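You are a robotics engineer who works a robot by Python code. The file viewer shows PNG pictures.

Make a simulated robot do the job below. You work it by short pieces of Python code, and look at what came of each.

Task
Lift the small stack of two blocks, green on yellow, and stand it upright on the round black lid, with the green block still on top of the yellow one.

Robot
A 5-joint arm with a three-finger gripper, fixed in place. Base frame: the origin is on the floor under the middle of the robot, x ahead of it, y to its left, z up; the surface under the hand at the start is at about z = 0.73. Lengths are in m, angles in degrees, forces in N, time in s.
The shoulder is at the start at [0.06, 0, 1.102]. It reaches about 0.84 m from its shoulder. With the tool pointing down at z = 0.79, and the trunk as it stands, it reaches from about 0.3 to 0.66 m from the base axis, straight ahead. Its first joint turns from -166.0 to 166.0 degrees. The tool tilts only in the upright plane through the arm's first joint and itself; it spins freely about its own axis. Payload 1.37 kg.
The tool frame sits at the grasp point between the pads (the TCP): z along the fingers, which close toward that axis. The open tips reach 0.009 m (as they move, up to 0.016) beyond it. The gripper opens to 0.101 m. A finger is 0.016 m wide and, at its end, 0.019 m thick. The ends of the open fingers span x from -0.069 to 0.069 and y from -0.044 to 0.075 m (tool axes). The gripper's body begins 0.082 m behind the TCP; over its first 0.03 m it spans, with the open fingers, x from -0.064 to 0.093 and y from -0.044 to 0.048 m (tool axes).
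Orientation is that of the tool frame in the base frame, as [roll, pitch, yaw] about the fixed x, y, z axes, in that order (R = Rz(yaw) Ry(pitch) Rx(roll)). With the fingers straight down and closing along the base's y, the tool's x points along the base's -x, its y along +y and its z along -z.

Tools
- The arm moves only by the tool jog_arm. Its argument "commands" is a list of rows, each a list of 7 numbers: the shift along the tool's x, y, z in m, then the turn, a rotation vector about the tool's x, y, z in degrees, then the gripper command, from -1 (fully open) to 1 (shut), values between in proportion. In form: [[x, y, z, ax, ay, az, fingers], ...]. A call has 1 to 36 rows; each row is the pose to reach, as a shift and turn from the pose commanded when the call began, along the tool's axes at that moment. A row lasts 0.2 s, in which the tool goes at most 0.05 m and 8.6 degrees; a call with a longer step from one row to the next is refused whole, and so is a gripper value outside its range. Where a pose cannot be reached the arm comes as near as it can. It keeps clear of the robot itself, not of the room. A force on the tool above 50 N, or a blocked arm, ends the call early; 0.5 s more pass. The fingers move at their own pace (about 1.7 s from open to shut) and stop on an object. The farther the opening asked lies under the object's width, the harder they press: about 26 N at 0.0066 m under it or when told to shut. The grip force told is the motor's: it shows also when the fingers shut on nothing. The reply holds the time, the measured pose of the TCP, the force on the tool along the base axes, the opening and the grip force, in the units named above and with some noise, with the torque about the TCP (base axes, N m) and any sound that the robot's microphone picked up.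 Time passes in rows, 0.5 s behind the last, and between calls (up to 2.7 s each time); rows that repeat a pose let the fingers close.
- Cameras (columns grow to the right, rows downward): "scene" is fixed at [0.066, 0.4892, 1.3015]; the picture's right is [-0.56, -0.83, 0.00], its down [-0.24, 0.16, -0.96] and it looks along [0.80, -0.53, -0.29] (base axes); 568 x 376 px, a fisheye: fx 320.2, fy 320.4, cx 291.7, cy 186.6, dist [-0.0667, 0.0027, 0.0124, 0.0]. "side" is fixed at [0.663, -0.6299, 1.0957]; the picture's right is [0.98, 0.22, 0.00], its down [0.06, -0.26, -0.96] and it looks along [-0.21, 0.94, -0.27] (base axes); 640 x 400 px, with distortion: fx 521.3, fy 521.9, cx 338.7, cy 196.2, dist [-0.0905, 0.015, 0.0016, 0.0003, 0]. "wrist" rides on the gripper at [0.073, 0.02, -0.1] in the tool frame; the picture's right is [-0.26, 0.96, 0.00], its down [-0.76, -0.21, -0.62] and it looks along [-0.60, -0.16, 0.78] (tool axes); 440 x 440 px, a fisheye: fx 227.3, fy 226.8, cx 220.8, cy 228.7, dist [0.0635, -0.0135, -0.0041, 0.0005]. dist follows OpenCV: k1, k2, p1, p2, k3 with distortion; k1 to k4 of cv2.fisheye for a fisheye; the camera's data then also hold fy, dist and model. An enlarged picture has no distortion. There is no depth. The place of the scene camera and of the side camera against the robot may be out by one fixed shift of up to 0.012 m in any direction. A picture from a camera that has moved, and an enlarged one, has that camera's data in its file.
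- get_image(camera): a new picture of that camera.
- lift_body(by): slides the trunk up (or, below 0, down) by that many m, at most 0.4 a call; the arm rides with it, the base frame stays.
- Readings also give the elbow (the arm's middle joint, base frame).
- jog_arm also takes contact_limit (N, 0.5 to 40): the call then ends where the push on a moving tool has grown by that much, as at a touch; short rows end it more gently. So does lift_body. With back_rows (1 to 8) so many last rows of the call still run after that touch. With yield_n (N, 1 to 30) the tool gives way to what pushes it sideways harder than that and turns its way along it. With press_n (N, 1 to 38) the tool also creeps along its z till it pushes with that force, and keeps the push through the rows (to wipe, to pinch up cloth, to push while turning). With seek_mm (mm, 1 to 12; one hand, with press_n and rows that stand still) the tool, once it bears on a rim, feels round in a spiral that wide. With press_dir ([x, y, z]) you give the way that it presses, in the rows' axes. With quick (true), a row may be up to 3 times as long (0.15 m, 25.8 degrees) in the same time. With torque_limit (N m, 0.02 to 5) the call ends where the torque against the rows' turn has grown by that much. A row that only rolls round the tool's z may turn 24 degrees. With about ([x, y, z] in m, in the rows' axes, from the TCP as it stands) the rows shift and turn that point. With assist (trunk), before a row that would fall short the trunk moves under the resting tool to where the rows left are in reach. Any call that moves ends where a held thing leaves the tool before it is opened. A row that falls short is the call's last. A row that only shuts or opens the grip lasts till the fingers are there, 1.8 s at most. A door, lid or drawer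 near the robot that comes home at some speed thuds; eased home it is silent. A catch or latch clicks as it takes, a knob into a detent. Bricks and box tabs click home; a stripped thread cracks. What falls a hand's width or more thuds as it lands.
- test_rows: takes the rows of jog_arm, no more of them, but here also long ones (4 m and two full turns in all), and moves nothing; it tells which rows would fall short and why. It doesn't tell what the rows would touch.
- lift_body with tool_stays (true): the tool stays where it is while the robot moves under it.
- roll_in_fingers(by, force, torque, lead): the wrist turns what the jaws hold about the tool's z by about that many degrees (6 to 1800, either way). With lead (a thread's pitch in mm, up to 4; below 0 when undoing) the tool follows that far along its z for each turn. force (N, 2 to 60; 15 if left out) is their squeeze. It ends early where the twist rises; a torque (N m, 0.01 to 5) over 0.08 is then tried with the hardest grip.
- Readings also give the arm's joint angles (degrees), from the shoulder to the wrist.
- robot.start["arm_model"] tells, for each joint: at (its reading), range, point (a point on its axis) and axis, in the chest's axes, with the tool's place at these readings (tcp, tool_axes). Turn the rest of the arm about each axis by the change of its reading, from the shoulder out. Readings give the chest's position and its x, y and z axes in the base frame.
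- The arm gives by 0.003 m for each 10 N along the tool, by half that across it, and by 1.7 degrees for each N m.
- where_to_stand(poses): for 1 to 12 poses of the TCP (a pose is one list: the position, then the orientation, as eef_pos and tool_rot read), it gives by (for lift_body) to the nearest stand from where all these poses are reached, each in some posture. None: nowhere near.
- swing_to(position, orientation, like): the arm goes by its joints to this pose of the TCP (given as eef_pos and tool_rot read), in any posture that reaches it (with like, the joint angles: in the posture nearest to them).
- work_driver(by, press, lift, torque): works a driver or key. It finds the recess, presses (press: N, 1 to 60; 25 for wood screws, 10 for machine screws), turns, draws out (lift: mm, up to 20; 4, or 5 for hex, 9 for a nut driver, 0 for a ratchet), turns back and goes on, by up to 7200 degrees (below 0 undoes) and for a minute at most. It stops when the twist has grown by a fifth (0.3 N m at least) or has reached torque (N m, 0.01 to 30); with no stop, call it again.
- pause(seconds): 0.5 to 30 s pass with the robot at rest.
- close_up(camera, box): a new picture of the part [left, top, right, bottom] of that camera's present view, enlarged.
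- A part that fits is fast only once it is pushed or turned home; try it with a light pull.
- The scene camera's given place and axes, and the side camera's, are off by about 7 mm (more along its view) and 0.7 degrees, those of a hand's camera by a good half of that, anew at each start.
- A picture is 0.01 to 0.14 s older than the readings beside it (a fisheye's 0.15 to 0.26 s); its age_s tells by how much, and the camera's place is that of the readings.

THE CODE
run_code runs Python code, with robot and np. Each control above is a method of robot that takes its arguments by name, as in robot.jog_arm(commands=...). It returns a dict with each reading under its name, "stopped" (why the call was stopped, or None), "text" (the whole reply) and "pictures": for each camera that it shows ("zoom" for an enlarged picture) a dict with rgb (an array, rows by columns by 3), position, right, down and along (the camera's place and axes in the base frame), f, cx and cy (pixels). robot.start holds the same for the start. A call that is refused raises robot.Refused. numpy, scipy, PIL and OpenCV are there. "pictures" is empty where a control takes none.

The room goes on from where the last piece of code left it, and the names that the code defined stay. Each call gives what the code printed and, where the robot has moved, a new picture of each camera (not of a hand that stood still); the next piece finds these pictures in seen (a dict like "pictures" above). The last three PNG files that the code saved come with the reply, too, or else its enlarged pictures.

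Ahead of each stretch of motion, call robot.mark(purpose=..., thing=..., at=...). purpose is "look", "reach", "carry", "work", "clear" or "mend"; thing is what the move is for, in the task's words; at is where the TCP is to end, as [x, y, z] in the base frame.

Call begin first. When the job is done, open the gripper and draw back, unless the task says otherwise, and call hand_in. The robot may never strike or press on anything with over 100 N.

Request:
begin()

```text
The code runs in /workdir/runs/start0.
time_s: 0.0
eef_pos: [0.4649, -0.1887, 1.0374]
tool_rot: [180.0, 0.0, -179.9]
contact_force: [0.4, 0.2, 0.8]
torque: [-0.01, 0.02, -0.02]
grip_width: 0.0984
gripper_force: 0.0
joint angles: [25.0, 30.6, 0.0, 89.7, 0.0, 59.7, -25.0]
elbow: [0.2441, -0.0854, 1.3764]
trunk travel left (down, up): [-0.501, 0.089]
chest position: [-0.0004, 0.0013, 1.1009]
chest axes: [[1.0, 0.0, 0.0], [0.0, 1.0, -0.0002], [0.0, 0.0002, 1.0]]
at 0 s; pictures: scene, wrist, side
```

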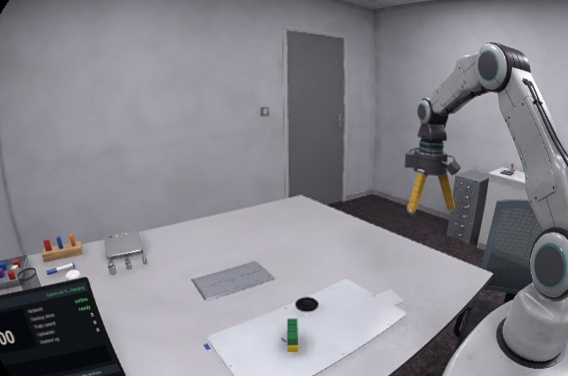

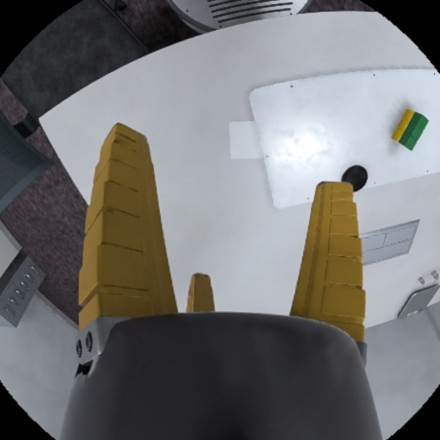

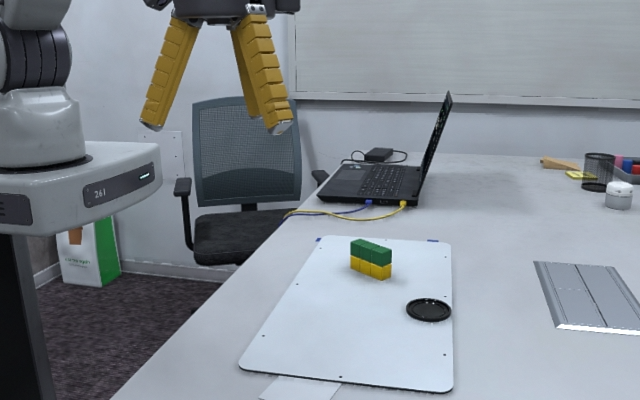

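```python
from PIL import Image
import cv2
print(robot.start.keys())
print(robot.start['arm_model'])
for k,v in robot.start['pictures'].items(): print(k,{a:b for a,b in v.items() if a!='rgb'})
Z={}
Z['side']=robot.close_up(camera='side',box=[335,225,465,335])['pictures']['zoom']
Z['scene']=robot.close_up(camera='scene',box=[262,285,342,365])['pictures']['zoom']
Z['wrist']=robot.close_up(camera='wrist',box=[330,95,440,205])['pictures']['zoom']
for k,v in Z.items():
    print(k,v['rgb'].shape,{a:b for a,b in v.items() if a!='rgb'})
    Image.fromarray(v['rgb']).save(k+'_z.png')
```

```text
dict_keys(['stopped', 'text', 'time_s', 'eef_pos', 'tool_rot', 'contact_force', 'torque', 'grip_width', 'gripper_force', 'joint angles', 'elbow', 'trunk travel left (down, up)', 'chest position', 'chest axes', 'pictures', 'arm_model'])
{'at': [25.03, 30.59, 0.0, 89.67, 0.0, 59.75, -25.02], 'range': [[-164.0, 164.0], [-84.0, 118.0], [0.0, 0.0], [2.0, 147.0], [0.0, 0.0], [-115.0, 115.0], [-172.0, 172.0]], 'point': [[0.06, -0.0002, -0.1563], [0.06, -0.0002, 0.0001], [0.1068, -0.022, 0.0873], [0.2431, -0.0857, 0.273], [0.325, -0.124, 0.2608], [0.4651, -0.1893, 0.1706], [0.4651, -0.1893, 0.1006]], 'axis': [[0.0, 0.0002, -1.0], [0.423, 0.9061, 0.0002], [0.0, 0.0, 0.0], [0.423, 0.9061, 0.0002], [0.0, 0.0, 0.0], [0.423, 0.9061, 0.0002], [-0.0001, 0.0002, -1.0]], 'slides': [False, False, False, False, False, False, False], 'tcp': [0.4651, -0.1893, -0.0643], 'tool_axes': [[-1.0, 0.0001, 0.0001], [0.0001, 1.0, 0.0002], [-0.0001, 0.0002, -1.0]]}
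scene {'position': array([0.066 , 0.4892, 1.3015]), 'right': array([-0.5574, -0.8302,  0.    ]), 'down': array([-0.2377,  0.1596, -0.9581]), 'along': array([ 0.7955, -0.5341, -0.2863]), 'f': 320.2, 'cx': 291.7, 'cy': 186.6, 'fy': 320.4, 'dist': array([-0.0667,  0.0027,  0.0124,  0.    ]), 'model': 'fisheye', 'age_s': 0.223}
wrist {'position': array([ 0.3921, -0.1691,  1.1389]), 'right': array([ 0.2646,  0.9644, -0.001 ]), 'down': array([ 0.7552, -0.2066,  0.6221]), 'along': array([ 0.5997, -0.1654, -0.783 ]), 'f': 227.3, 'cx': 220.8, 'cy': 228.7, 'fy': 226.8, 'dist': array([ 0.0635, -0.0135, -0.0041,  0.0005]), 'model': 'fisheye', 'age_s': 0.184}
side {'position': array([ 0.663 , -0.6299,  1.0957]), 'right': array([0.9754, 0.2206, 0.    ]), 'down': array([ 0.0586, -0.2592, -0.964 ]), 'along': array([-0.2127,  0.9403, -0.2658]), 'f': 521.3, 'cx': 338.7, 'cy': 196.2, 'fy': 521.9, 'dist': array([-0.0905,  0.015 ,  0.0016,  0.0003,  0.    ]), 'model': 'radial', 'age_s': 0.1}
side (397, 640, 3) {'position': array([ 0.663 , -0.6299,  1.0957]), 'right': array([0.9754, 0.2206, 0.    ]), 'down': array([ 0.0586, -0.2592, -0.964 ]), 'along': array([-0.2127,  0.9403, -0.2658]), 'f': 1859.8, 'cx': 98.8, 'cy': -102.8, 'age_s': 0.1}
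scene (568, 568, 3) {'position': array([0.066 , 0.4892, 1.3015]), 'right': array([-0.5574, -0.8302,  0.    ]), 'down': array([-0.2377,  0.1596, -0.9581]), 'along': array([ 0.7955, -0.5341, -0.2863]), 'f': 1734.4, 'cx': 217.9, 'cy': -554.2, 'age_s': 0.223}
wrist (440, 440, 3) {'position': array([ 0.3921, -0.1691,  1.1389]), 'right': array([ 0.2646,  0.9644, -0.001 ]), 'down': array([ 0.7552, -0.2066,  0.6221]), 'along': array([ 0.5997, -0.1654, -0.783 ]), 'f': 411.8, 'cx': -212.2, 'cy': 442.1, 'age_s': 0.184}
at 0 s; pictures: side_z.png, scene_z.png, wrist_z.png
```

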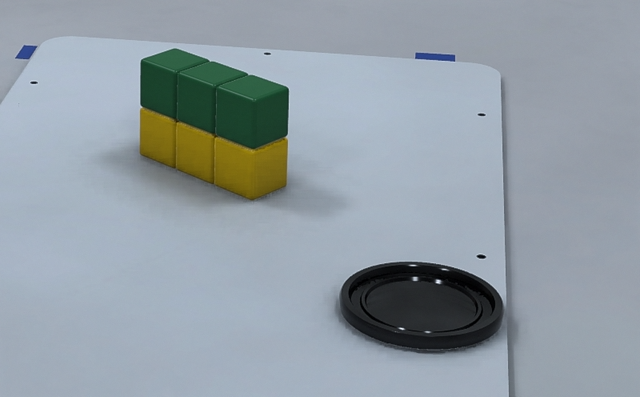

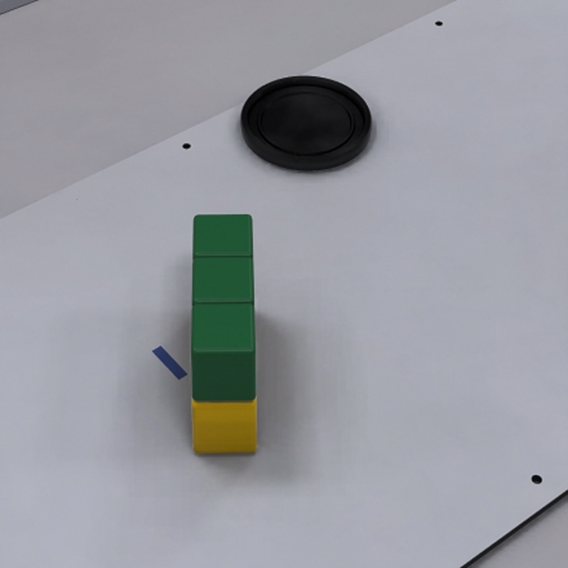

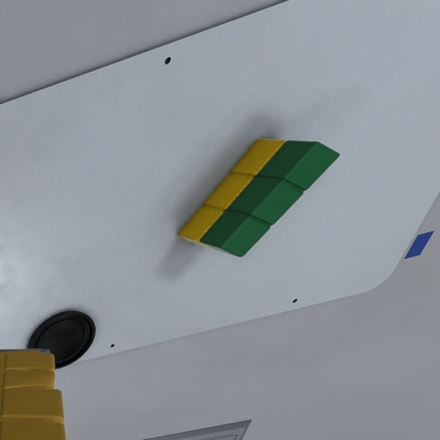

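```python
Z['side_b']=robot.close_up(camera='side',box=[330,228,415,290])['pictures']['zoom']
Z['side_l']=robot.close_up(camera='side',box=[385,280,475,340])['pictures']['zoom']
Z['wrist_b']=robot.close_up(camera='wrist',box=[380,100,440,160])['pictures']['zoom']
for k in ['side_b','side_l','wrist_b']:
    v=Z[k]
    print(k,v['rgb'].shape,{a:b for a,b in v.items() if a!='rgb'})
    Image.fromarray(v['rgb']).resize((v['rgb'].shape[1]*2,v['rgb'].shape[0]*2),Image.LANCZOS).save(k+'_z.png')
```

```text
side_b (397, 640, 3) {'position': array([ 0.663 , -0.6299,  1.0957]), 'right': array([0.9754, 0.2206, 0.    ]), 'down': array([ 0.0586, -0.2592, -0.964 ]), 'along': array([-0.2127,  0.9403, -0.2658]), 'f': 3320.6, 'cx': 103.7, 'cy': -202.5, 'age_s': 0.1}
side_l (397, 640, 3) {'position': array([ 0.663 , -0.6299,  1.0957]), 'right': array([0.9754, 0.2206, 0.    ]), 'down': array([ 0.0586, -0.2592, -0.964 ]), 'along': array([-0.2127,  0.9403, -0.2658]), 'f': 3369.5, 'cx': -275.9, 'cy': -542.2, 'age_s': 0.1}
wrist_b (440, 440, 3) {'position': array([ 0.3921, -0.1691,  1.1389]), 'right': array([ 0.2646,  0.9644, -0.001 ]), 'down': array([ 0.7552, -0.2066,  0.6221]), 'along': array([ 0.5997, -0.1654, -0.783 ]), 'f': 610.2, 'cx': -512.3, 'cy': 610.7, 'age_s': 0.184}
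at 0 s; pictures: side_b_z.png, side_l_z.png, wrist_b_z.png
```

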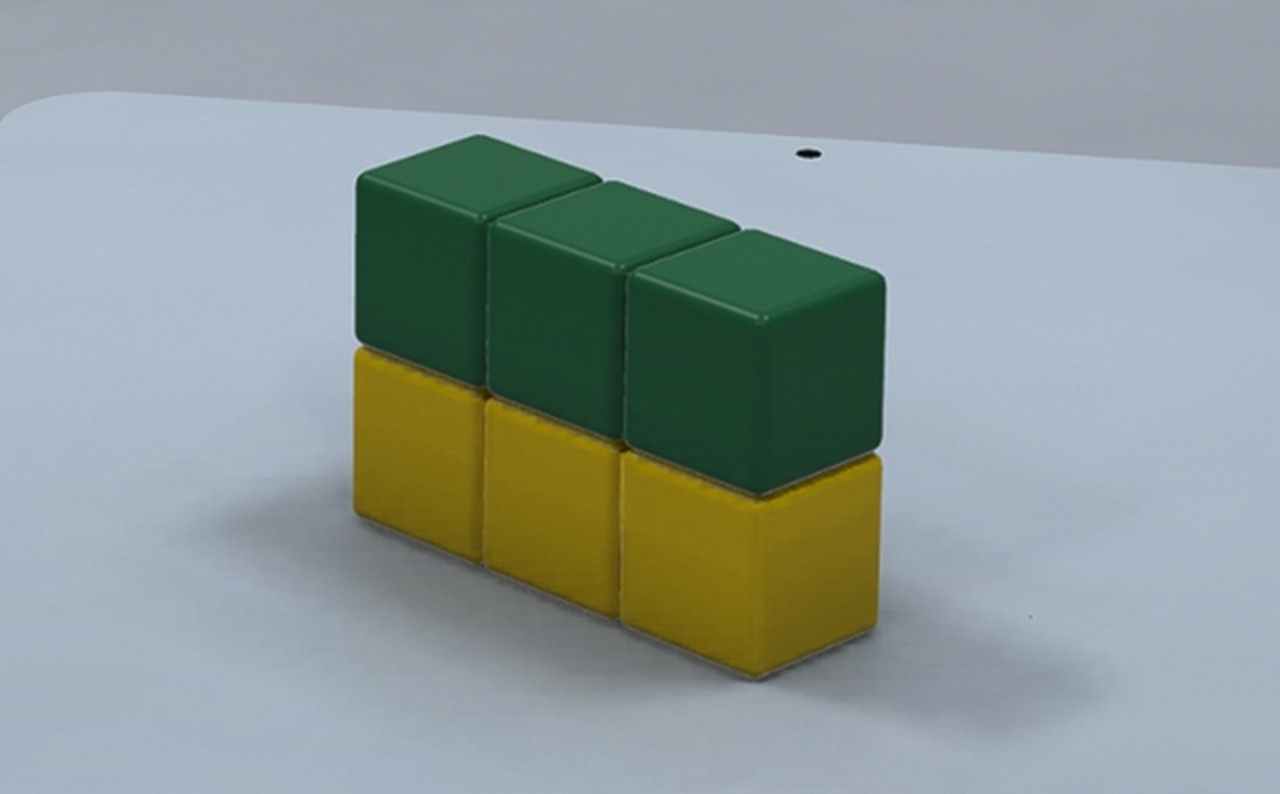

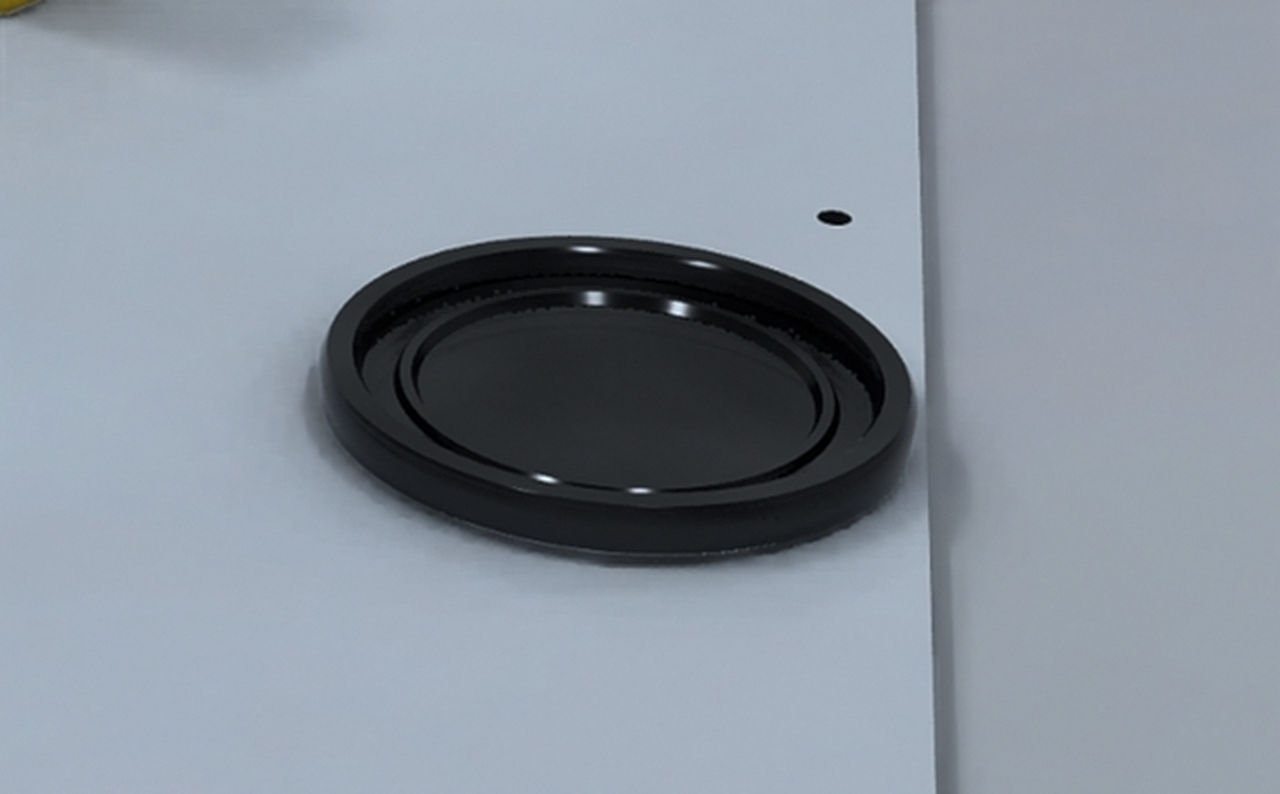

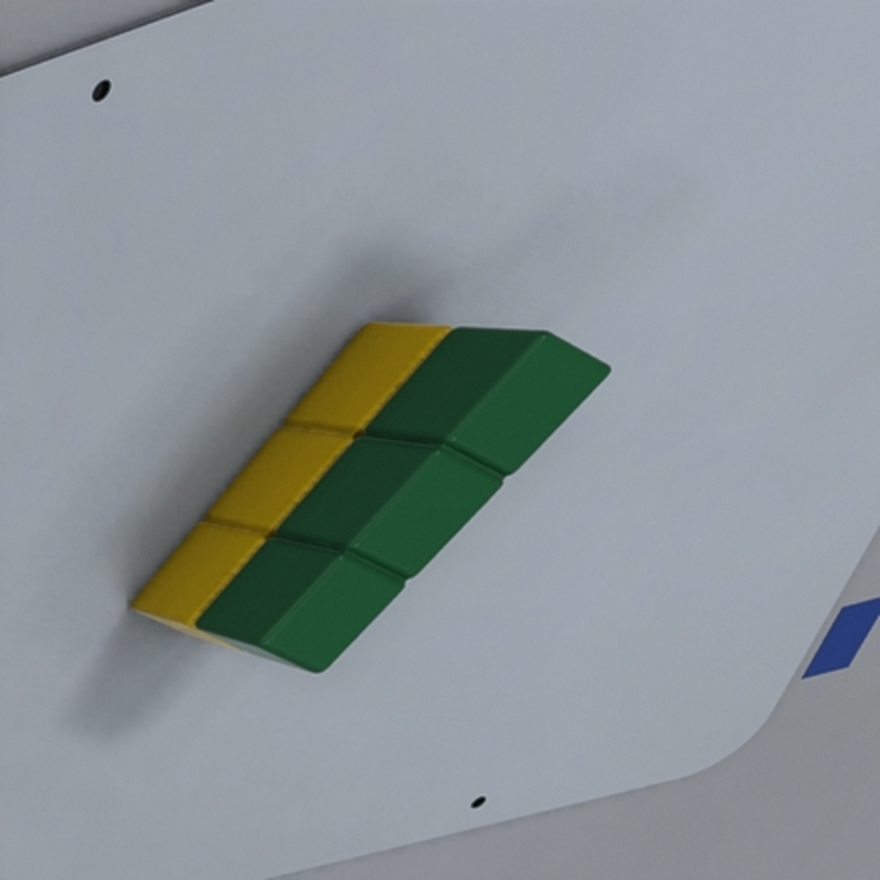

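```python
from scipy.optimize import least_squares
from scipy.spatial.transform import Rotation as Rot
def proj(c,P,d=None):
    R=np.array([c['right'],c['down'],c['along']]);p=np.array(c['position'])
    if d is not None:
        R=R@Rot.from_rotvec(d[3:]).as_matrix().T; p=p+d[:3]
    q=R@(np.array(P)-p)
    return np.array([c['f']*q[0]/q[2]+c['cx'],c['f']*q[1]/q[2]+c['cy']])
def ray(c,uv):
    d=c['right']*(uv[0]-c['cx'])/c['f']+c['down']*(uv[1]-c['cy'])/c['f']+c['along']
    return np.array(c['position']),d/np.linalg.norm(d)
def tri(obs):
    A=np.zeros((3,3));b=np.zeros(3)
    rs=[ray(Z[k],uv) for k,uv in obs]
    for p,d in rs:
        M=np.eye(3)-np.outer(d,d);A+=M;b+=M@p
    X=np.linalg.solve(A,b)
    return X.round(4),[round(float(np.linalg.norm(np.cross(X-p,d))),4) for p,d in rs]
h=lambda x,y:((x-.5)/2,(y-.5)/2)
# (u sign A=-1,B=+1; v sign front=-1, back=+1; level)
C={(-1,-1,2):[('side_b',h(357,175)),('wrist_b',h(546,329)),('scene',(256,351))],
(-1,1,2):[('side_b',h(481,131)),('wrist_b',h(613,369)),('scene',(191,351))],
(1,-1,2):[('side_b',h(762,320)),('wrist_b',h(264,645)),('scene',(253,214))],
(1,1,2):[('side_b',h(887,273)),('wrist_b',h(319,675)),('scene',(193,214))],
(-1,-1,0):[('side_b',h(353,518)),('wrist_b',h(367,321)),('scene',(257,454))],
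(1,-1,0):[('side_b',h(757,684)),('wrist_b',h(130,607))],
(1,1,0):[('side_b',h(878,630))],
(-1,1,0):[('scene',(193,454))]}
for k,o in C.items():
    if len(o)>1: print(k,tri(o))
H=[[('side',(481,256.5)),('wrist',(112.5,345.5)),('scene',(186.5,146))],
   [('side',(481,114.5)),('wrist',(295,300.5))],
   [('side',(34,82.5)),('wrist',(167.5,61)),('scene',(536.5,479.5))]]
for o in H: print(tri(o))
print('lid',tri([('side_l',h(620,372)),('scene',(306,117)),('wrist',(63,339))]))
```

```text
(-1, -1, 2) (array([0.5004, 0.1808, 0.7864]), [0.0018, 0.0022, 0.002])
(-1, 1, 2) (array([0.5137, 0.2008, 0.7863]), [0.0022, 0.0024, 0.0018])
(1, -1, 2) (array([0.56  , 0.1406, 0.7874]), [0.0011, 0.0021, 0.0021])
(1, 1, 2) (array([0.5737, 0.1604, 0.7866]), [0.002, 0.0023, 0.0016])
(-1, -1, 0) (array([0.5001, 0.181 , 0.738 ]), [0.0013, 0.0028, 0.0026])
(1, -1, 0) (array([0.5612, 0.1383, 0.7411]), [0.0011, 0.0011])
(array([0.6623, 0.108 , 0.7384]), [0.0007, 0.0015, 0.0018])
(array([0.658 , 0.2675, 0.7403]), [0.0001, 0.0001])
(array([0.438 , 0.1092, 0.7669]), [0.0401, 0.0237, 0.0238])
lid (array([0.6393, 0.0534, 0.7443]), [0.0011, 0.0009, 0.0007])
at 0 s; pictures: none, as the robot has not moved
```

```python
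H=[H[0],H[1],[('wrist',(167.5,61)),('scene',(536.5,479.5))]]
print(tri(H[2]))
cams={'side':0,'side_b':0,'side_l':0,'scene':1,'wrist':2,'wrist_b':2}
def corner(p,k):
    x,y,z,yaw,L,w,hh=p
    u=np.array([np.cos(yaw),np.sin(yaw),0]);v=np.array([-np.sin(yaw),np.cos(yaw),0])
    return np.array([x,y,z+k[2]*hh])+k[0]*L/2*u+k[1]*w/2*v
def res(q):
    p=q[:7];D=q[7:25].reshape(3,6);hs=q[25:].reshape(-1,2);r=[]
    for k,o in C.items():
        for c,uv in o: r+=list((proj(Z[c],corner(p,k),D[cams[c]])-uv)/1.5)
    for X,o in zip(hs,H):
        for c,uv in o: r+=list((proj(Z[c],[*X,p[2]],D[cams[c]])-uv)/0.7)
    for i,s in enumerate([1,1,.55]):
        r+=list(D[i,:3]/(0.006*s))+list(D[i,3:]/(np.radians(.5)*s))
    return np.array(r)
q0=np.r_[.537,.17,.738,np.radians(-34),.072,.024,.024,np.zeros(18),np.concatenate([tri(o)[0][:2] for o in H])]
s=least_squares(res,q0,x_scale=0.01)
cov=np.linalg.inv(s.jac.T@s.jac)
p=s.x[:7];D=s.x[7:25].reshape(3,6)
print(p.round(4),np.degrees(p[3]),np.sqrt(np.diag(cov))[:7].round(4),s.cost);print(D.round(4))
def onplane(k,uv,z,d=None):
    c=dict(Z[k])
    if d is None: d=D[cams[k]]
    Rm=Rot.from_rotvec(d[3:]).as_matrix()
    for a in ['right','down','along']: c[a]=Rm@c[a]
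    c['position']=c['position']+d[:3]
    P,dd=ray(c,uv);return P+dd*(z-P[2])/dd[2]
# lid silhouettes
def contour(k,seed,thr):
    g=Z[k]['rgb'].astype(float).mean(2);m=(g<thr).astype(np.uint8)
    cs,_=cv2.findContours(m,cv2.RETR_EXTERNAL,cv2.CHAIN_APPROX_NONE)
    return [c for c in cs if cv2.pointPolygonTest(c,seed,False)>0][0][:,0,:].astype(float)
cont={'side_l':contour('side_l',(310,200),85)[::6],'scene':contour('scene',(306,120),80)[::4]}
th=np.linspace(0,2*np.pi,120,endpoint=False)
def lres(q):
    x,y,r,hh,z0=q;out=[]
    for k,pts in cont.items():
        P=np.array([proj(Z[k],[x+r*np.cos(t),y+r*np.sin(t),z],D[cams[k]]) for t in th for z in (z0,z0+hh)])
        from scipy.spatial import ConvexHull
        E=ConvexHull(P).equations
        out+=list((pts@E[:,:2].T+E[:,2]).max(1))
    return np.array(out)
sl=least_squares(lres,[.639,.053,.034,.007,p[2]],x_scale=.001,diff_step=1e-5)
print('lid',sl.x.round(4),np.std(sl.fun))
zt=sl.x[3]+sl.x[4]
for uv in [(353,345),(886,398),(600,246),(640,493)]: print('inner rim',np.linalg.norm(onplane('side_l',h(*uv),zt)[:2]-sl.x[:2]))
for z in [0.001,0.002,0.003,0.004]:
    print(z,[round(np.linalg.norm(onplane('side_l',h(*uv),sl.x[4]+z)[:2]-sl.x[:2]),4) for uv in [(405,365),(829,405),(600,289)]])
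```

```text
(array([0.4323, 0.0999, 0.7368]), [0.0028, 0.0028])
[ 0.5396  0.1759  0.7341 -0.5911  0.0728  0.0239  0.0245] -33.866348064231126 [0.0033 0.0037 0.0043 0.0057 0.0006 0.0003 0.0002] 10.920003199749189
[[ 0.0036  0.0004 -0.0057  0.0028 -0.0011 -0.    ]
 [ 0.002   0.0002 -0.0037  0.0069 -0.0055  0.0006]
 [-0.0017 -0.0002  0.0028  0.0003  0.0015 -0.0004]]
lid [0.644  0.0569 0.0318 0.0066 0.7337] 0.6436830845739705
inner rim 0.02894289786673682
inner rim 0.029021331772372122
inner rim 0.029565854913059526
inner rim 0.02847763570687916
0.001 [np.float64(0.0244), np.float64(0.0241), np.float64(0.03)]
0.002 [np.float64(0.0238), np.float64(0.0236), np.float64(0.028)]
0.003 [np.float64(0.0235), np.float64(0.0232), np.float64(0.0259)]
0.004 [np.float64(0.0232), np.float64(0.023), np.float64(0.0239)]
at 0 s; pictures: none, as the robot has not moved
```

```python
Z['side_g']=robot.close_up(camera='side',box=[110,0,340,144])['pictures']['zoom']
Z['scene_g']=robot.close_up(camera='scene',box=[390,135,475,220])['pictures']['zoom']
cams['side_g']=0;cams['scene_g']=1
for k in ['side_g','scene_g']:
    v=Z[k]
    print(k,v['rgb'].shape,v['f'],v['cx'],v['cy'])
    Image.fromarray(v['rgb']).resize((v['rgb'].shape[1]*2,v['rgb'].shape[0]*2),Image.LANCZOS).save(k+'_z.png')
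Image.fromarray(robot.start['pictures']['wrist']['rgb']).resize((1100,1100),Image.LANCZOS).save('w.png')
```

```text
side_g (397, 640, 3) 1373.7 629.5 534.2
scene_g (568, 568, 3) 1613.4 -515.6 338.2
at 0 s; pictures: side_g_z.png, scene_g_z.png, w.png
```

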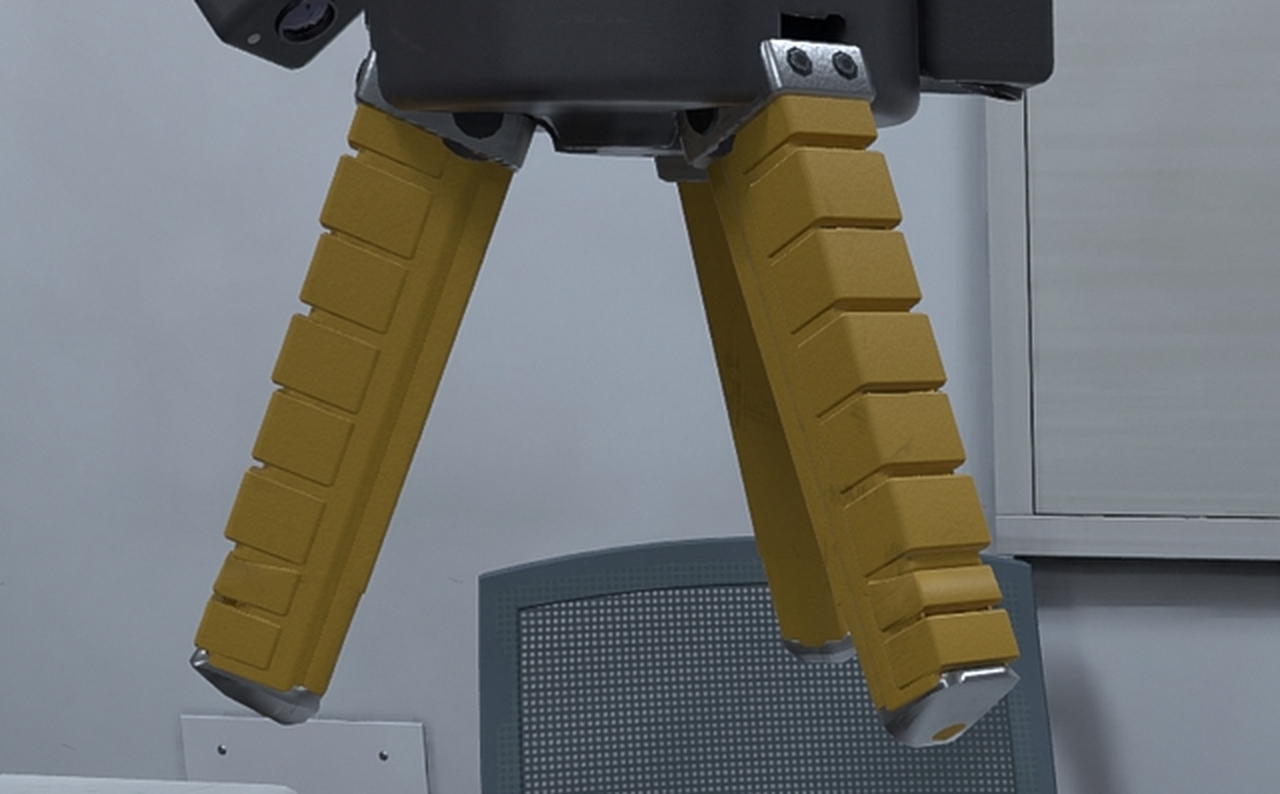

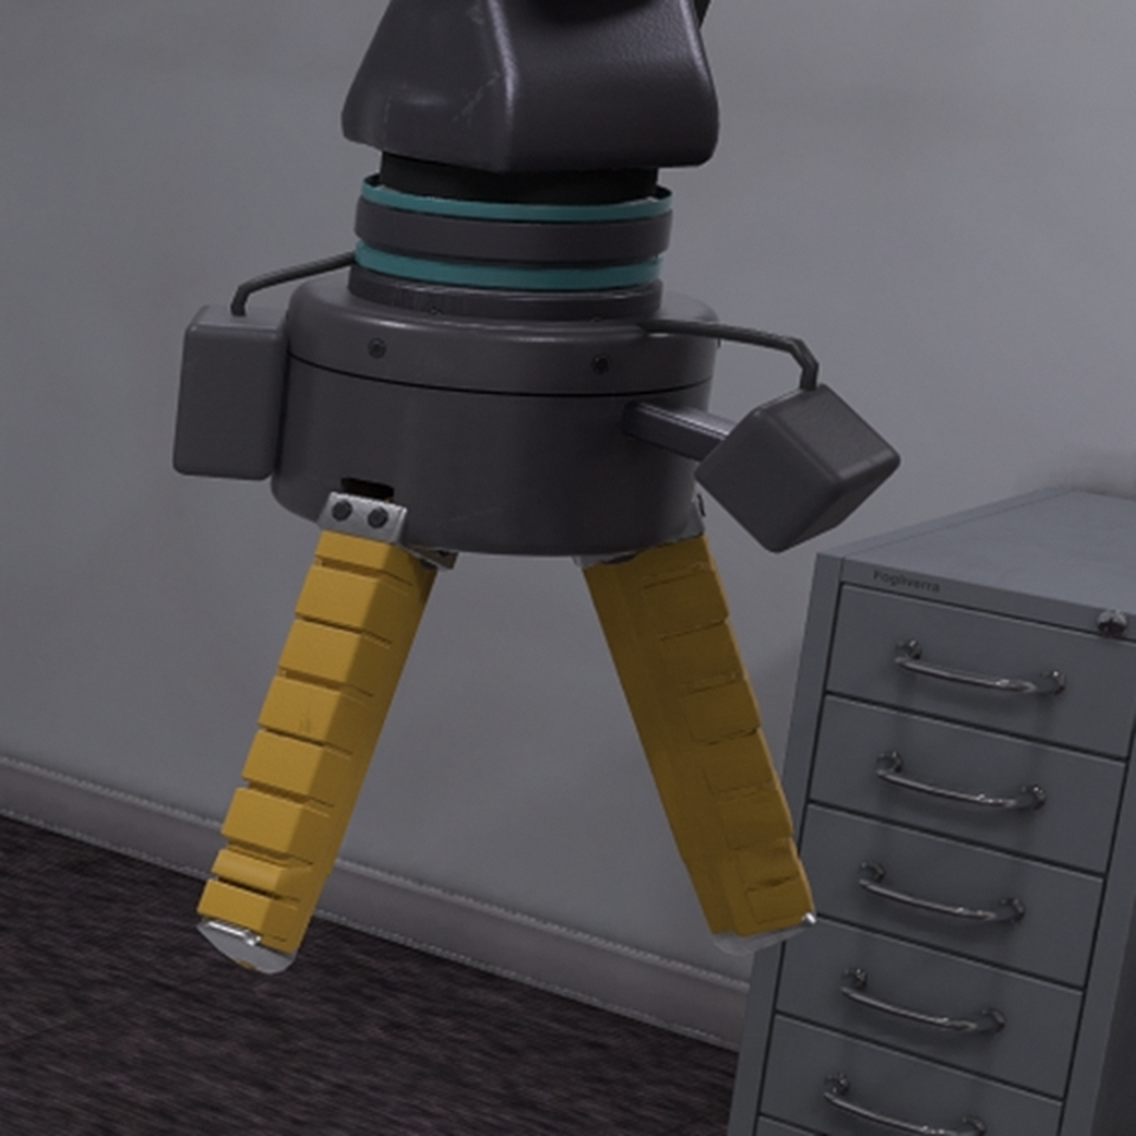

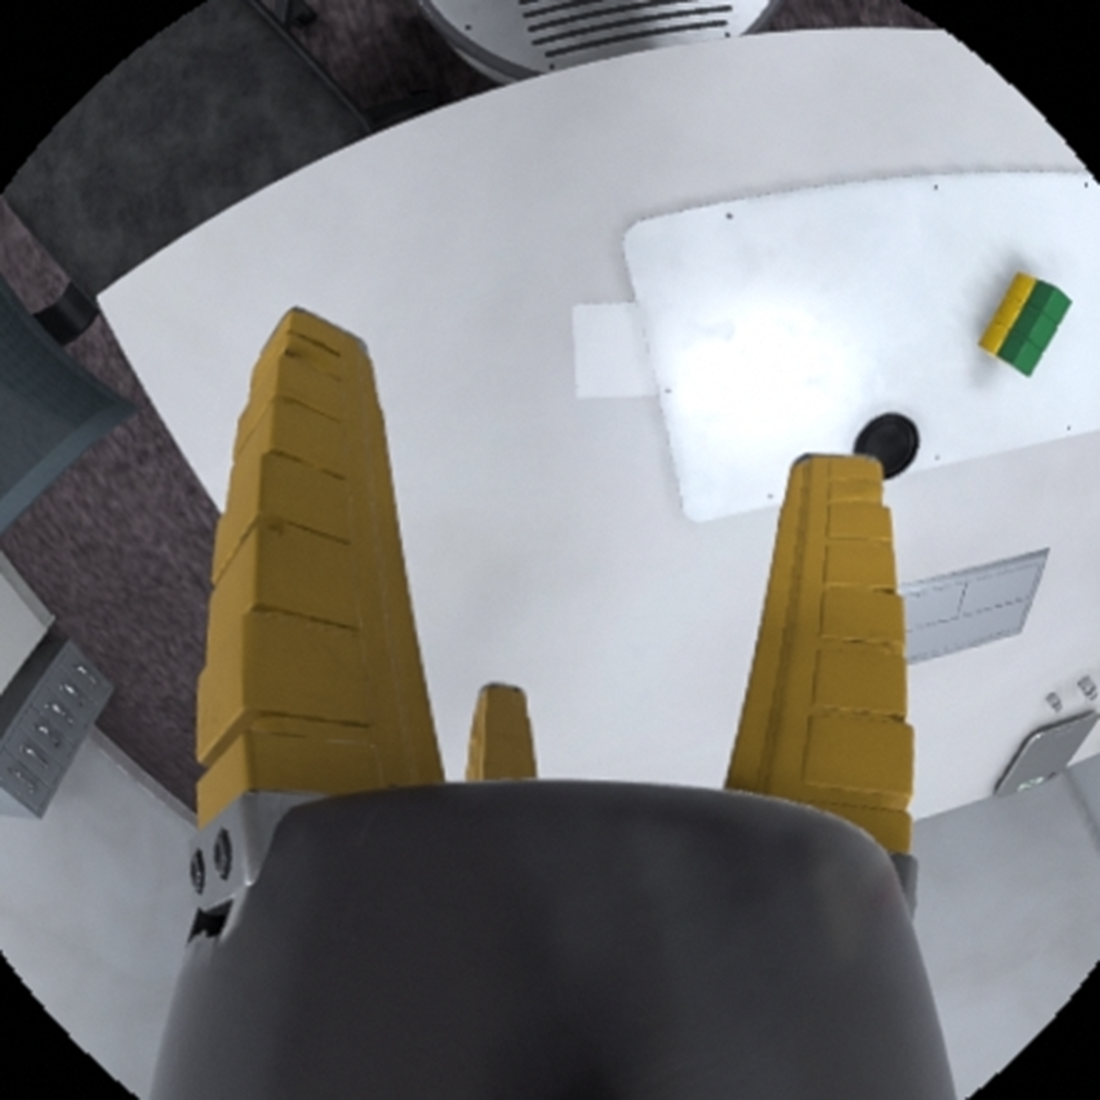

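```python
T0=np.array(robot.start['eef_pos'])
def onfinger(k,uv,dirv,T,off=0,d=None):
    c=dict(Z[k])
    if d is None: d=D[cams[k]]
    Rm=Rot.from_rotvec(d[3:]).as_matrix()
    for a in ['right','down','along']: c[a]=Rm@c[a]
    c['position']=c['position']+d[:3]
    P,dd=ray(c,uv);e=np.array([*dirv,0]);n=np.cross([0,0,1],e)
    X=P+dd*((T-P)@n+off)/(dd@n)
    return round((X-T)@e,4),round(T[2]-X[2],4)
for nm,uv,off in [('in base',(513,172),-.003),('in mid',(363,592),-.003),('in tip',(323,695),-.003),('tip',(300,724),0),('out tip',(197,650),.007),('out base',(358,103),.008),('pivot',(478,122),.008)]:
    print(nm,onfinger('side_g',h(*uv),(-.866,-.5),T0,off),onfinger('side_g',h(*uv),(-.866,-.5),T0,off,np.zeros(6)))
for nm,uv,off in [('in base',(710,168),-.006),('in tip',(876,706),-.006),('tip',(920,747),0),('out tip',(980,668),0),('out base',(828,97),0),('pivot',(700,118),-.008)]:
    print(nm,onfinger('side_g',h(*uv),(.866,-.5),T0,off),onfinger('side_g',h(*uv),(.866,-.5),T0,off,np.zeros(6)))
for yaw in [146.1,-33.9]:
    print(robot.where_to_stand(poses=[[.54,.176,.752,180,0,yaw],[.54,.176,.85,180,0,yaw],[.644,.057,.76,180,0,yaw],[.644,.057,.85,180,0,yaw]])['text'])
```

```text
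in base (np.float64(0.0224), np.float64(-0.0755)) (np.float64(0.0257), np.float64(-0.0801))
in mid (np.float64(0.0511), np.float64(-0.0085)) (np.float64(0.0545), np.float64(-0.0134))
in tip (np.float64(0.0589), np.float64(0.0084)) (np.float64(0.0623), np.float64(0.0034))
tip (np.float64(0.0628), np.float64(0.0127)) (np.float64(0.0662), np.float64(0.0077))
out tip (np.float64(0.0772), np.float64(-0.0008)) (np.float64(0.0805), np.float64(-0.0059))
out base (np.float64(0.0457), np.float64(-0.0848)) (np.float64(0.0489), np.float64(-0.0895))
pivot (np.float64(0.0278), np.float64(-0.0824)) (np.float64(0.0311), np.float64(-0.0871))
in base (np.float64(0.0232), np.float64(-0.0753)) (np.float64(0.0175), np.float64(-0.0802))
in tip (np.float64(0.0594), np.float64(0.006)) (np.float64(0.0537), np.float64(0.0017))
tip (np.float64(0.0626), np.float64(0.0127)) (np.float64(0.0569), np.float64(0.0086))
out tip (np.float64(0.0773), np.float64(-0.0009)) (np.float64(0.0718), np.float64(-0.0052))
out base (np.float64(0.0457), np.float64(-0.0851)) (np.float64(0.0403), np.float64(-0.0901))
pivot (np.float64(0.024), np.float64(-0.0826)) (np.float64(0.0183), np.float64(-0.0876))
by: None
by: None
at 0 s; pictures: scene, wrist, side
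```

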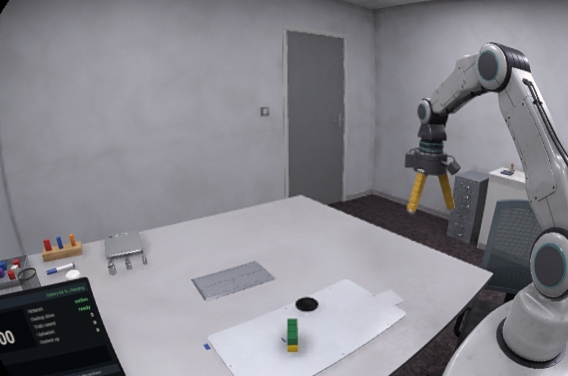

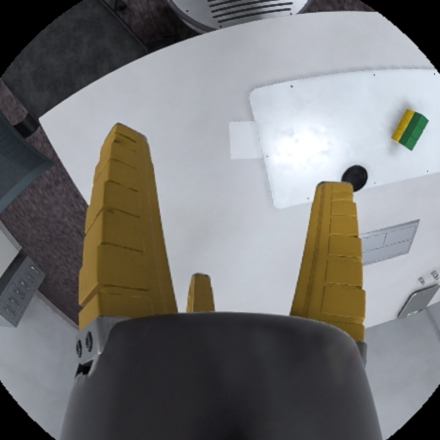

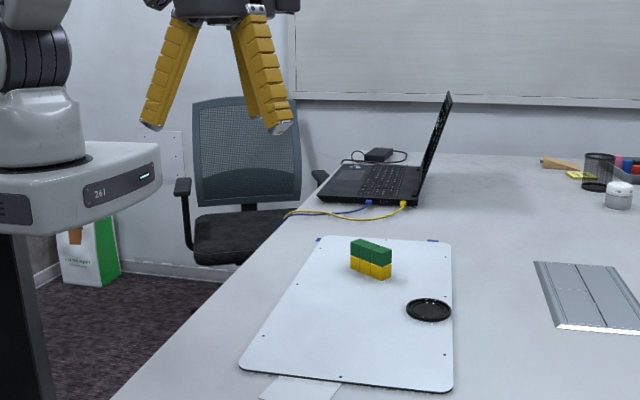

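```python
def Rt(yaw): return Rot.from_euler('xyz',[180,0,yaw],degrees=True)
cur={'p':T0.copy(),'R':Rot.from_euler('xyz',robot.start['tool_rot'],degrees=True)}
def rows_for(way):
    out=[]
    for P,yaw,g in way:
        d=cur['R'].inv().apply(np.array(P)-cur['p']);a=(cur['R'].inv()*Rt(yaw)).as_rotvec(degrees=True)
        out.append([float(x) for x in [*d,*a,g]])
    return out
print(robot.test_rows(commands=rows_for([([.536,.170,.83],146.1,-.3),([.536,.170,.752],146.1,-.3),([.536,.170,.79],146.1,-.3),([.640,.051,.79],146.1,-.3),([.640,.051,.757],146.1,-.3),([.648,.051,.757],146.1,-.3)]))['text'])
for P in [[.536,.17,.752],[.536,.17,.83],[.64,.051,.757],[.64,.051,.79]]:
    print(P,robot.where_to_stand(poses=[P+[180,0,146.1]])['text'])
```

```text
every row is in reach
[0.536, 0.17, 0.752] by: -0.1
[0.536, 0.17, 0.83] by: 0.0
[0.64, 0.051, 0.757] by: None
[0.64, 0.051, 0.79] by: None
at 0 s; pictures: scene, wrist, side
```

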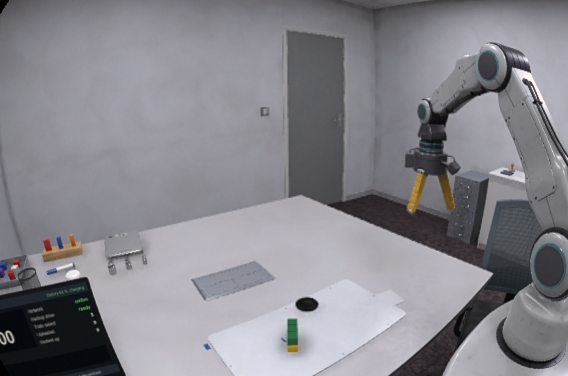

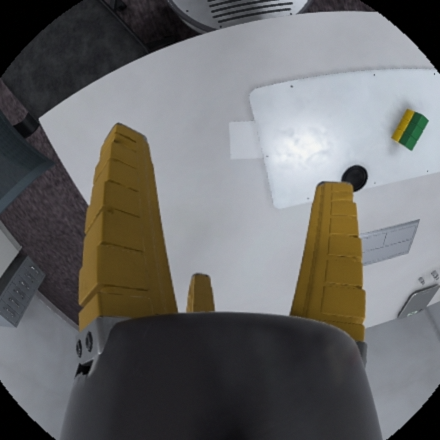

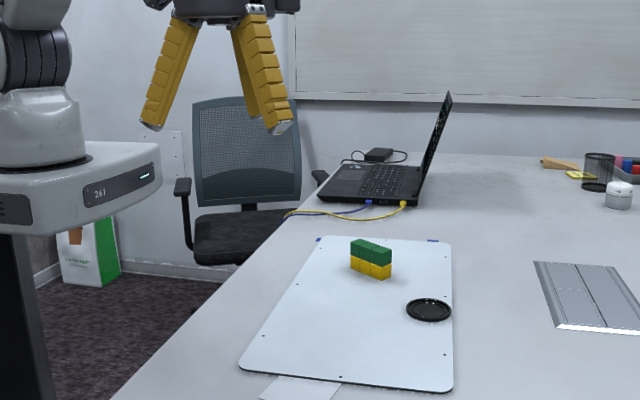

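```python
def go(way,**kw):
    r=robot.jog_arm(commands=rows_for(way),**kw)
    if r['stopped'] is None:
        cur['p']=np.array(way[-1][0],float);cur['R']=Rt(way[-1][1])
    else:
        cur['p']=np.array(r['eef_pos']);cur['R']=Rot.from_euler('xyz',r['tool_rot'],degrees=True)
    print(r['text']);return r
def bez(pts,t):
    pts=[np.array(q,float) for q in pts]
    while len(pts)>1: pts=[a+(b-a)*t for a,b in zip(pts,pts[1:])]
    return pts[0]
def curve(pts,n):
    ts=np.linspace(0,1,400);P=np.array([bez(pts,t) for t in ts]);L=np.r_[0,np.cumsum(np.linalg.norm(np.diff(P,axis=0),axis=1))];L/=L[-1]
    out=[]
    for i in range(1,n+1):
        t=i/n;e=3*t*t-2*t**3
        out.append((bez(pts,np.interp(e,L,ts)),e))
    return out
G=np.array([.5355,.1695,.822])
way=[(P,180.1+(146.1-180.1)*e,-1+0.7*e) for P,e in curve([T0,[G[0],G[1],.95],G],16)]
robot.mark(purpose='reach',thing='stack of two blocks',at=[.5355,.1695,.753])
r=go(way)
def snap(name,cam,box,sc=2):
    v=robot.close_up(camera=cam,box=box)['pictures']['zoom'];Z[name]=v;cams[name]=cams[cam]
    Image.fromarray(v['rgb']).resize((v['rgb'].shape[1]*sc,v['rgb'].shape[0]*sc),Image.LANCZOS).save(name+'.png')
r1=r
snap('s1','side',[300,180,450,290]);snap('c1','scene',[250,270,340,360]);snap('w1','wrist',[110,80,330,300])
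```

```text
time_s: 4.5
eef_pos: [0.535, 0.1684, 0.822]
tool_rot: [-179.9, 0.0, 146.2]
contact_force: [0.4, 0.8, -0.5]
torque: [0.03, -0.03, 0.01]
grip_width: 0.0653
gripper_force: 2.5
joint angles: [-19.4, 60.2, 0.0, 80.6, 0.0, 39.3, 53.3]
elbow: [0.3532, 0.1007, 1.24]
joints allow a turn about the tool's z of: [110.0, -220.0]
trunk travel left (down, up): [-0.501, 0.089]
chest position: [0.001, 0.0008, 1.1014]
chest axes: [[1.0, 0.0, -0.0003], [0.0, 1.0, -0.0012], [0.0003, 0.0012, 1.0]]
at 4 s; pictures: scene, wrist, side, s1.png, c1.png, w1.png
```

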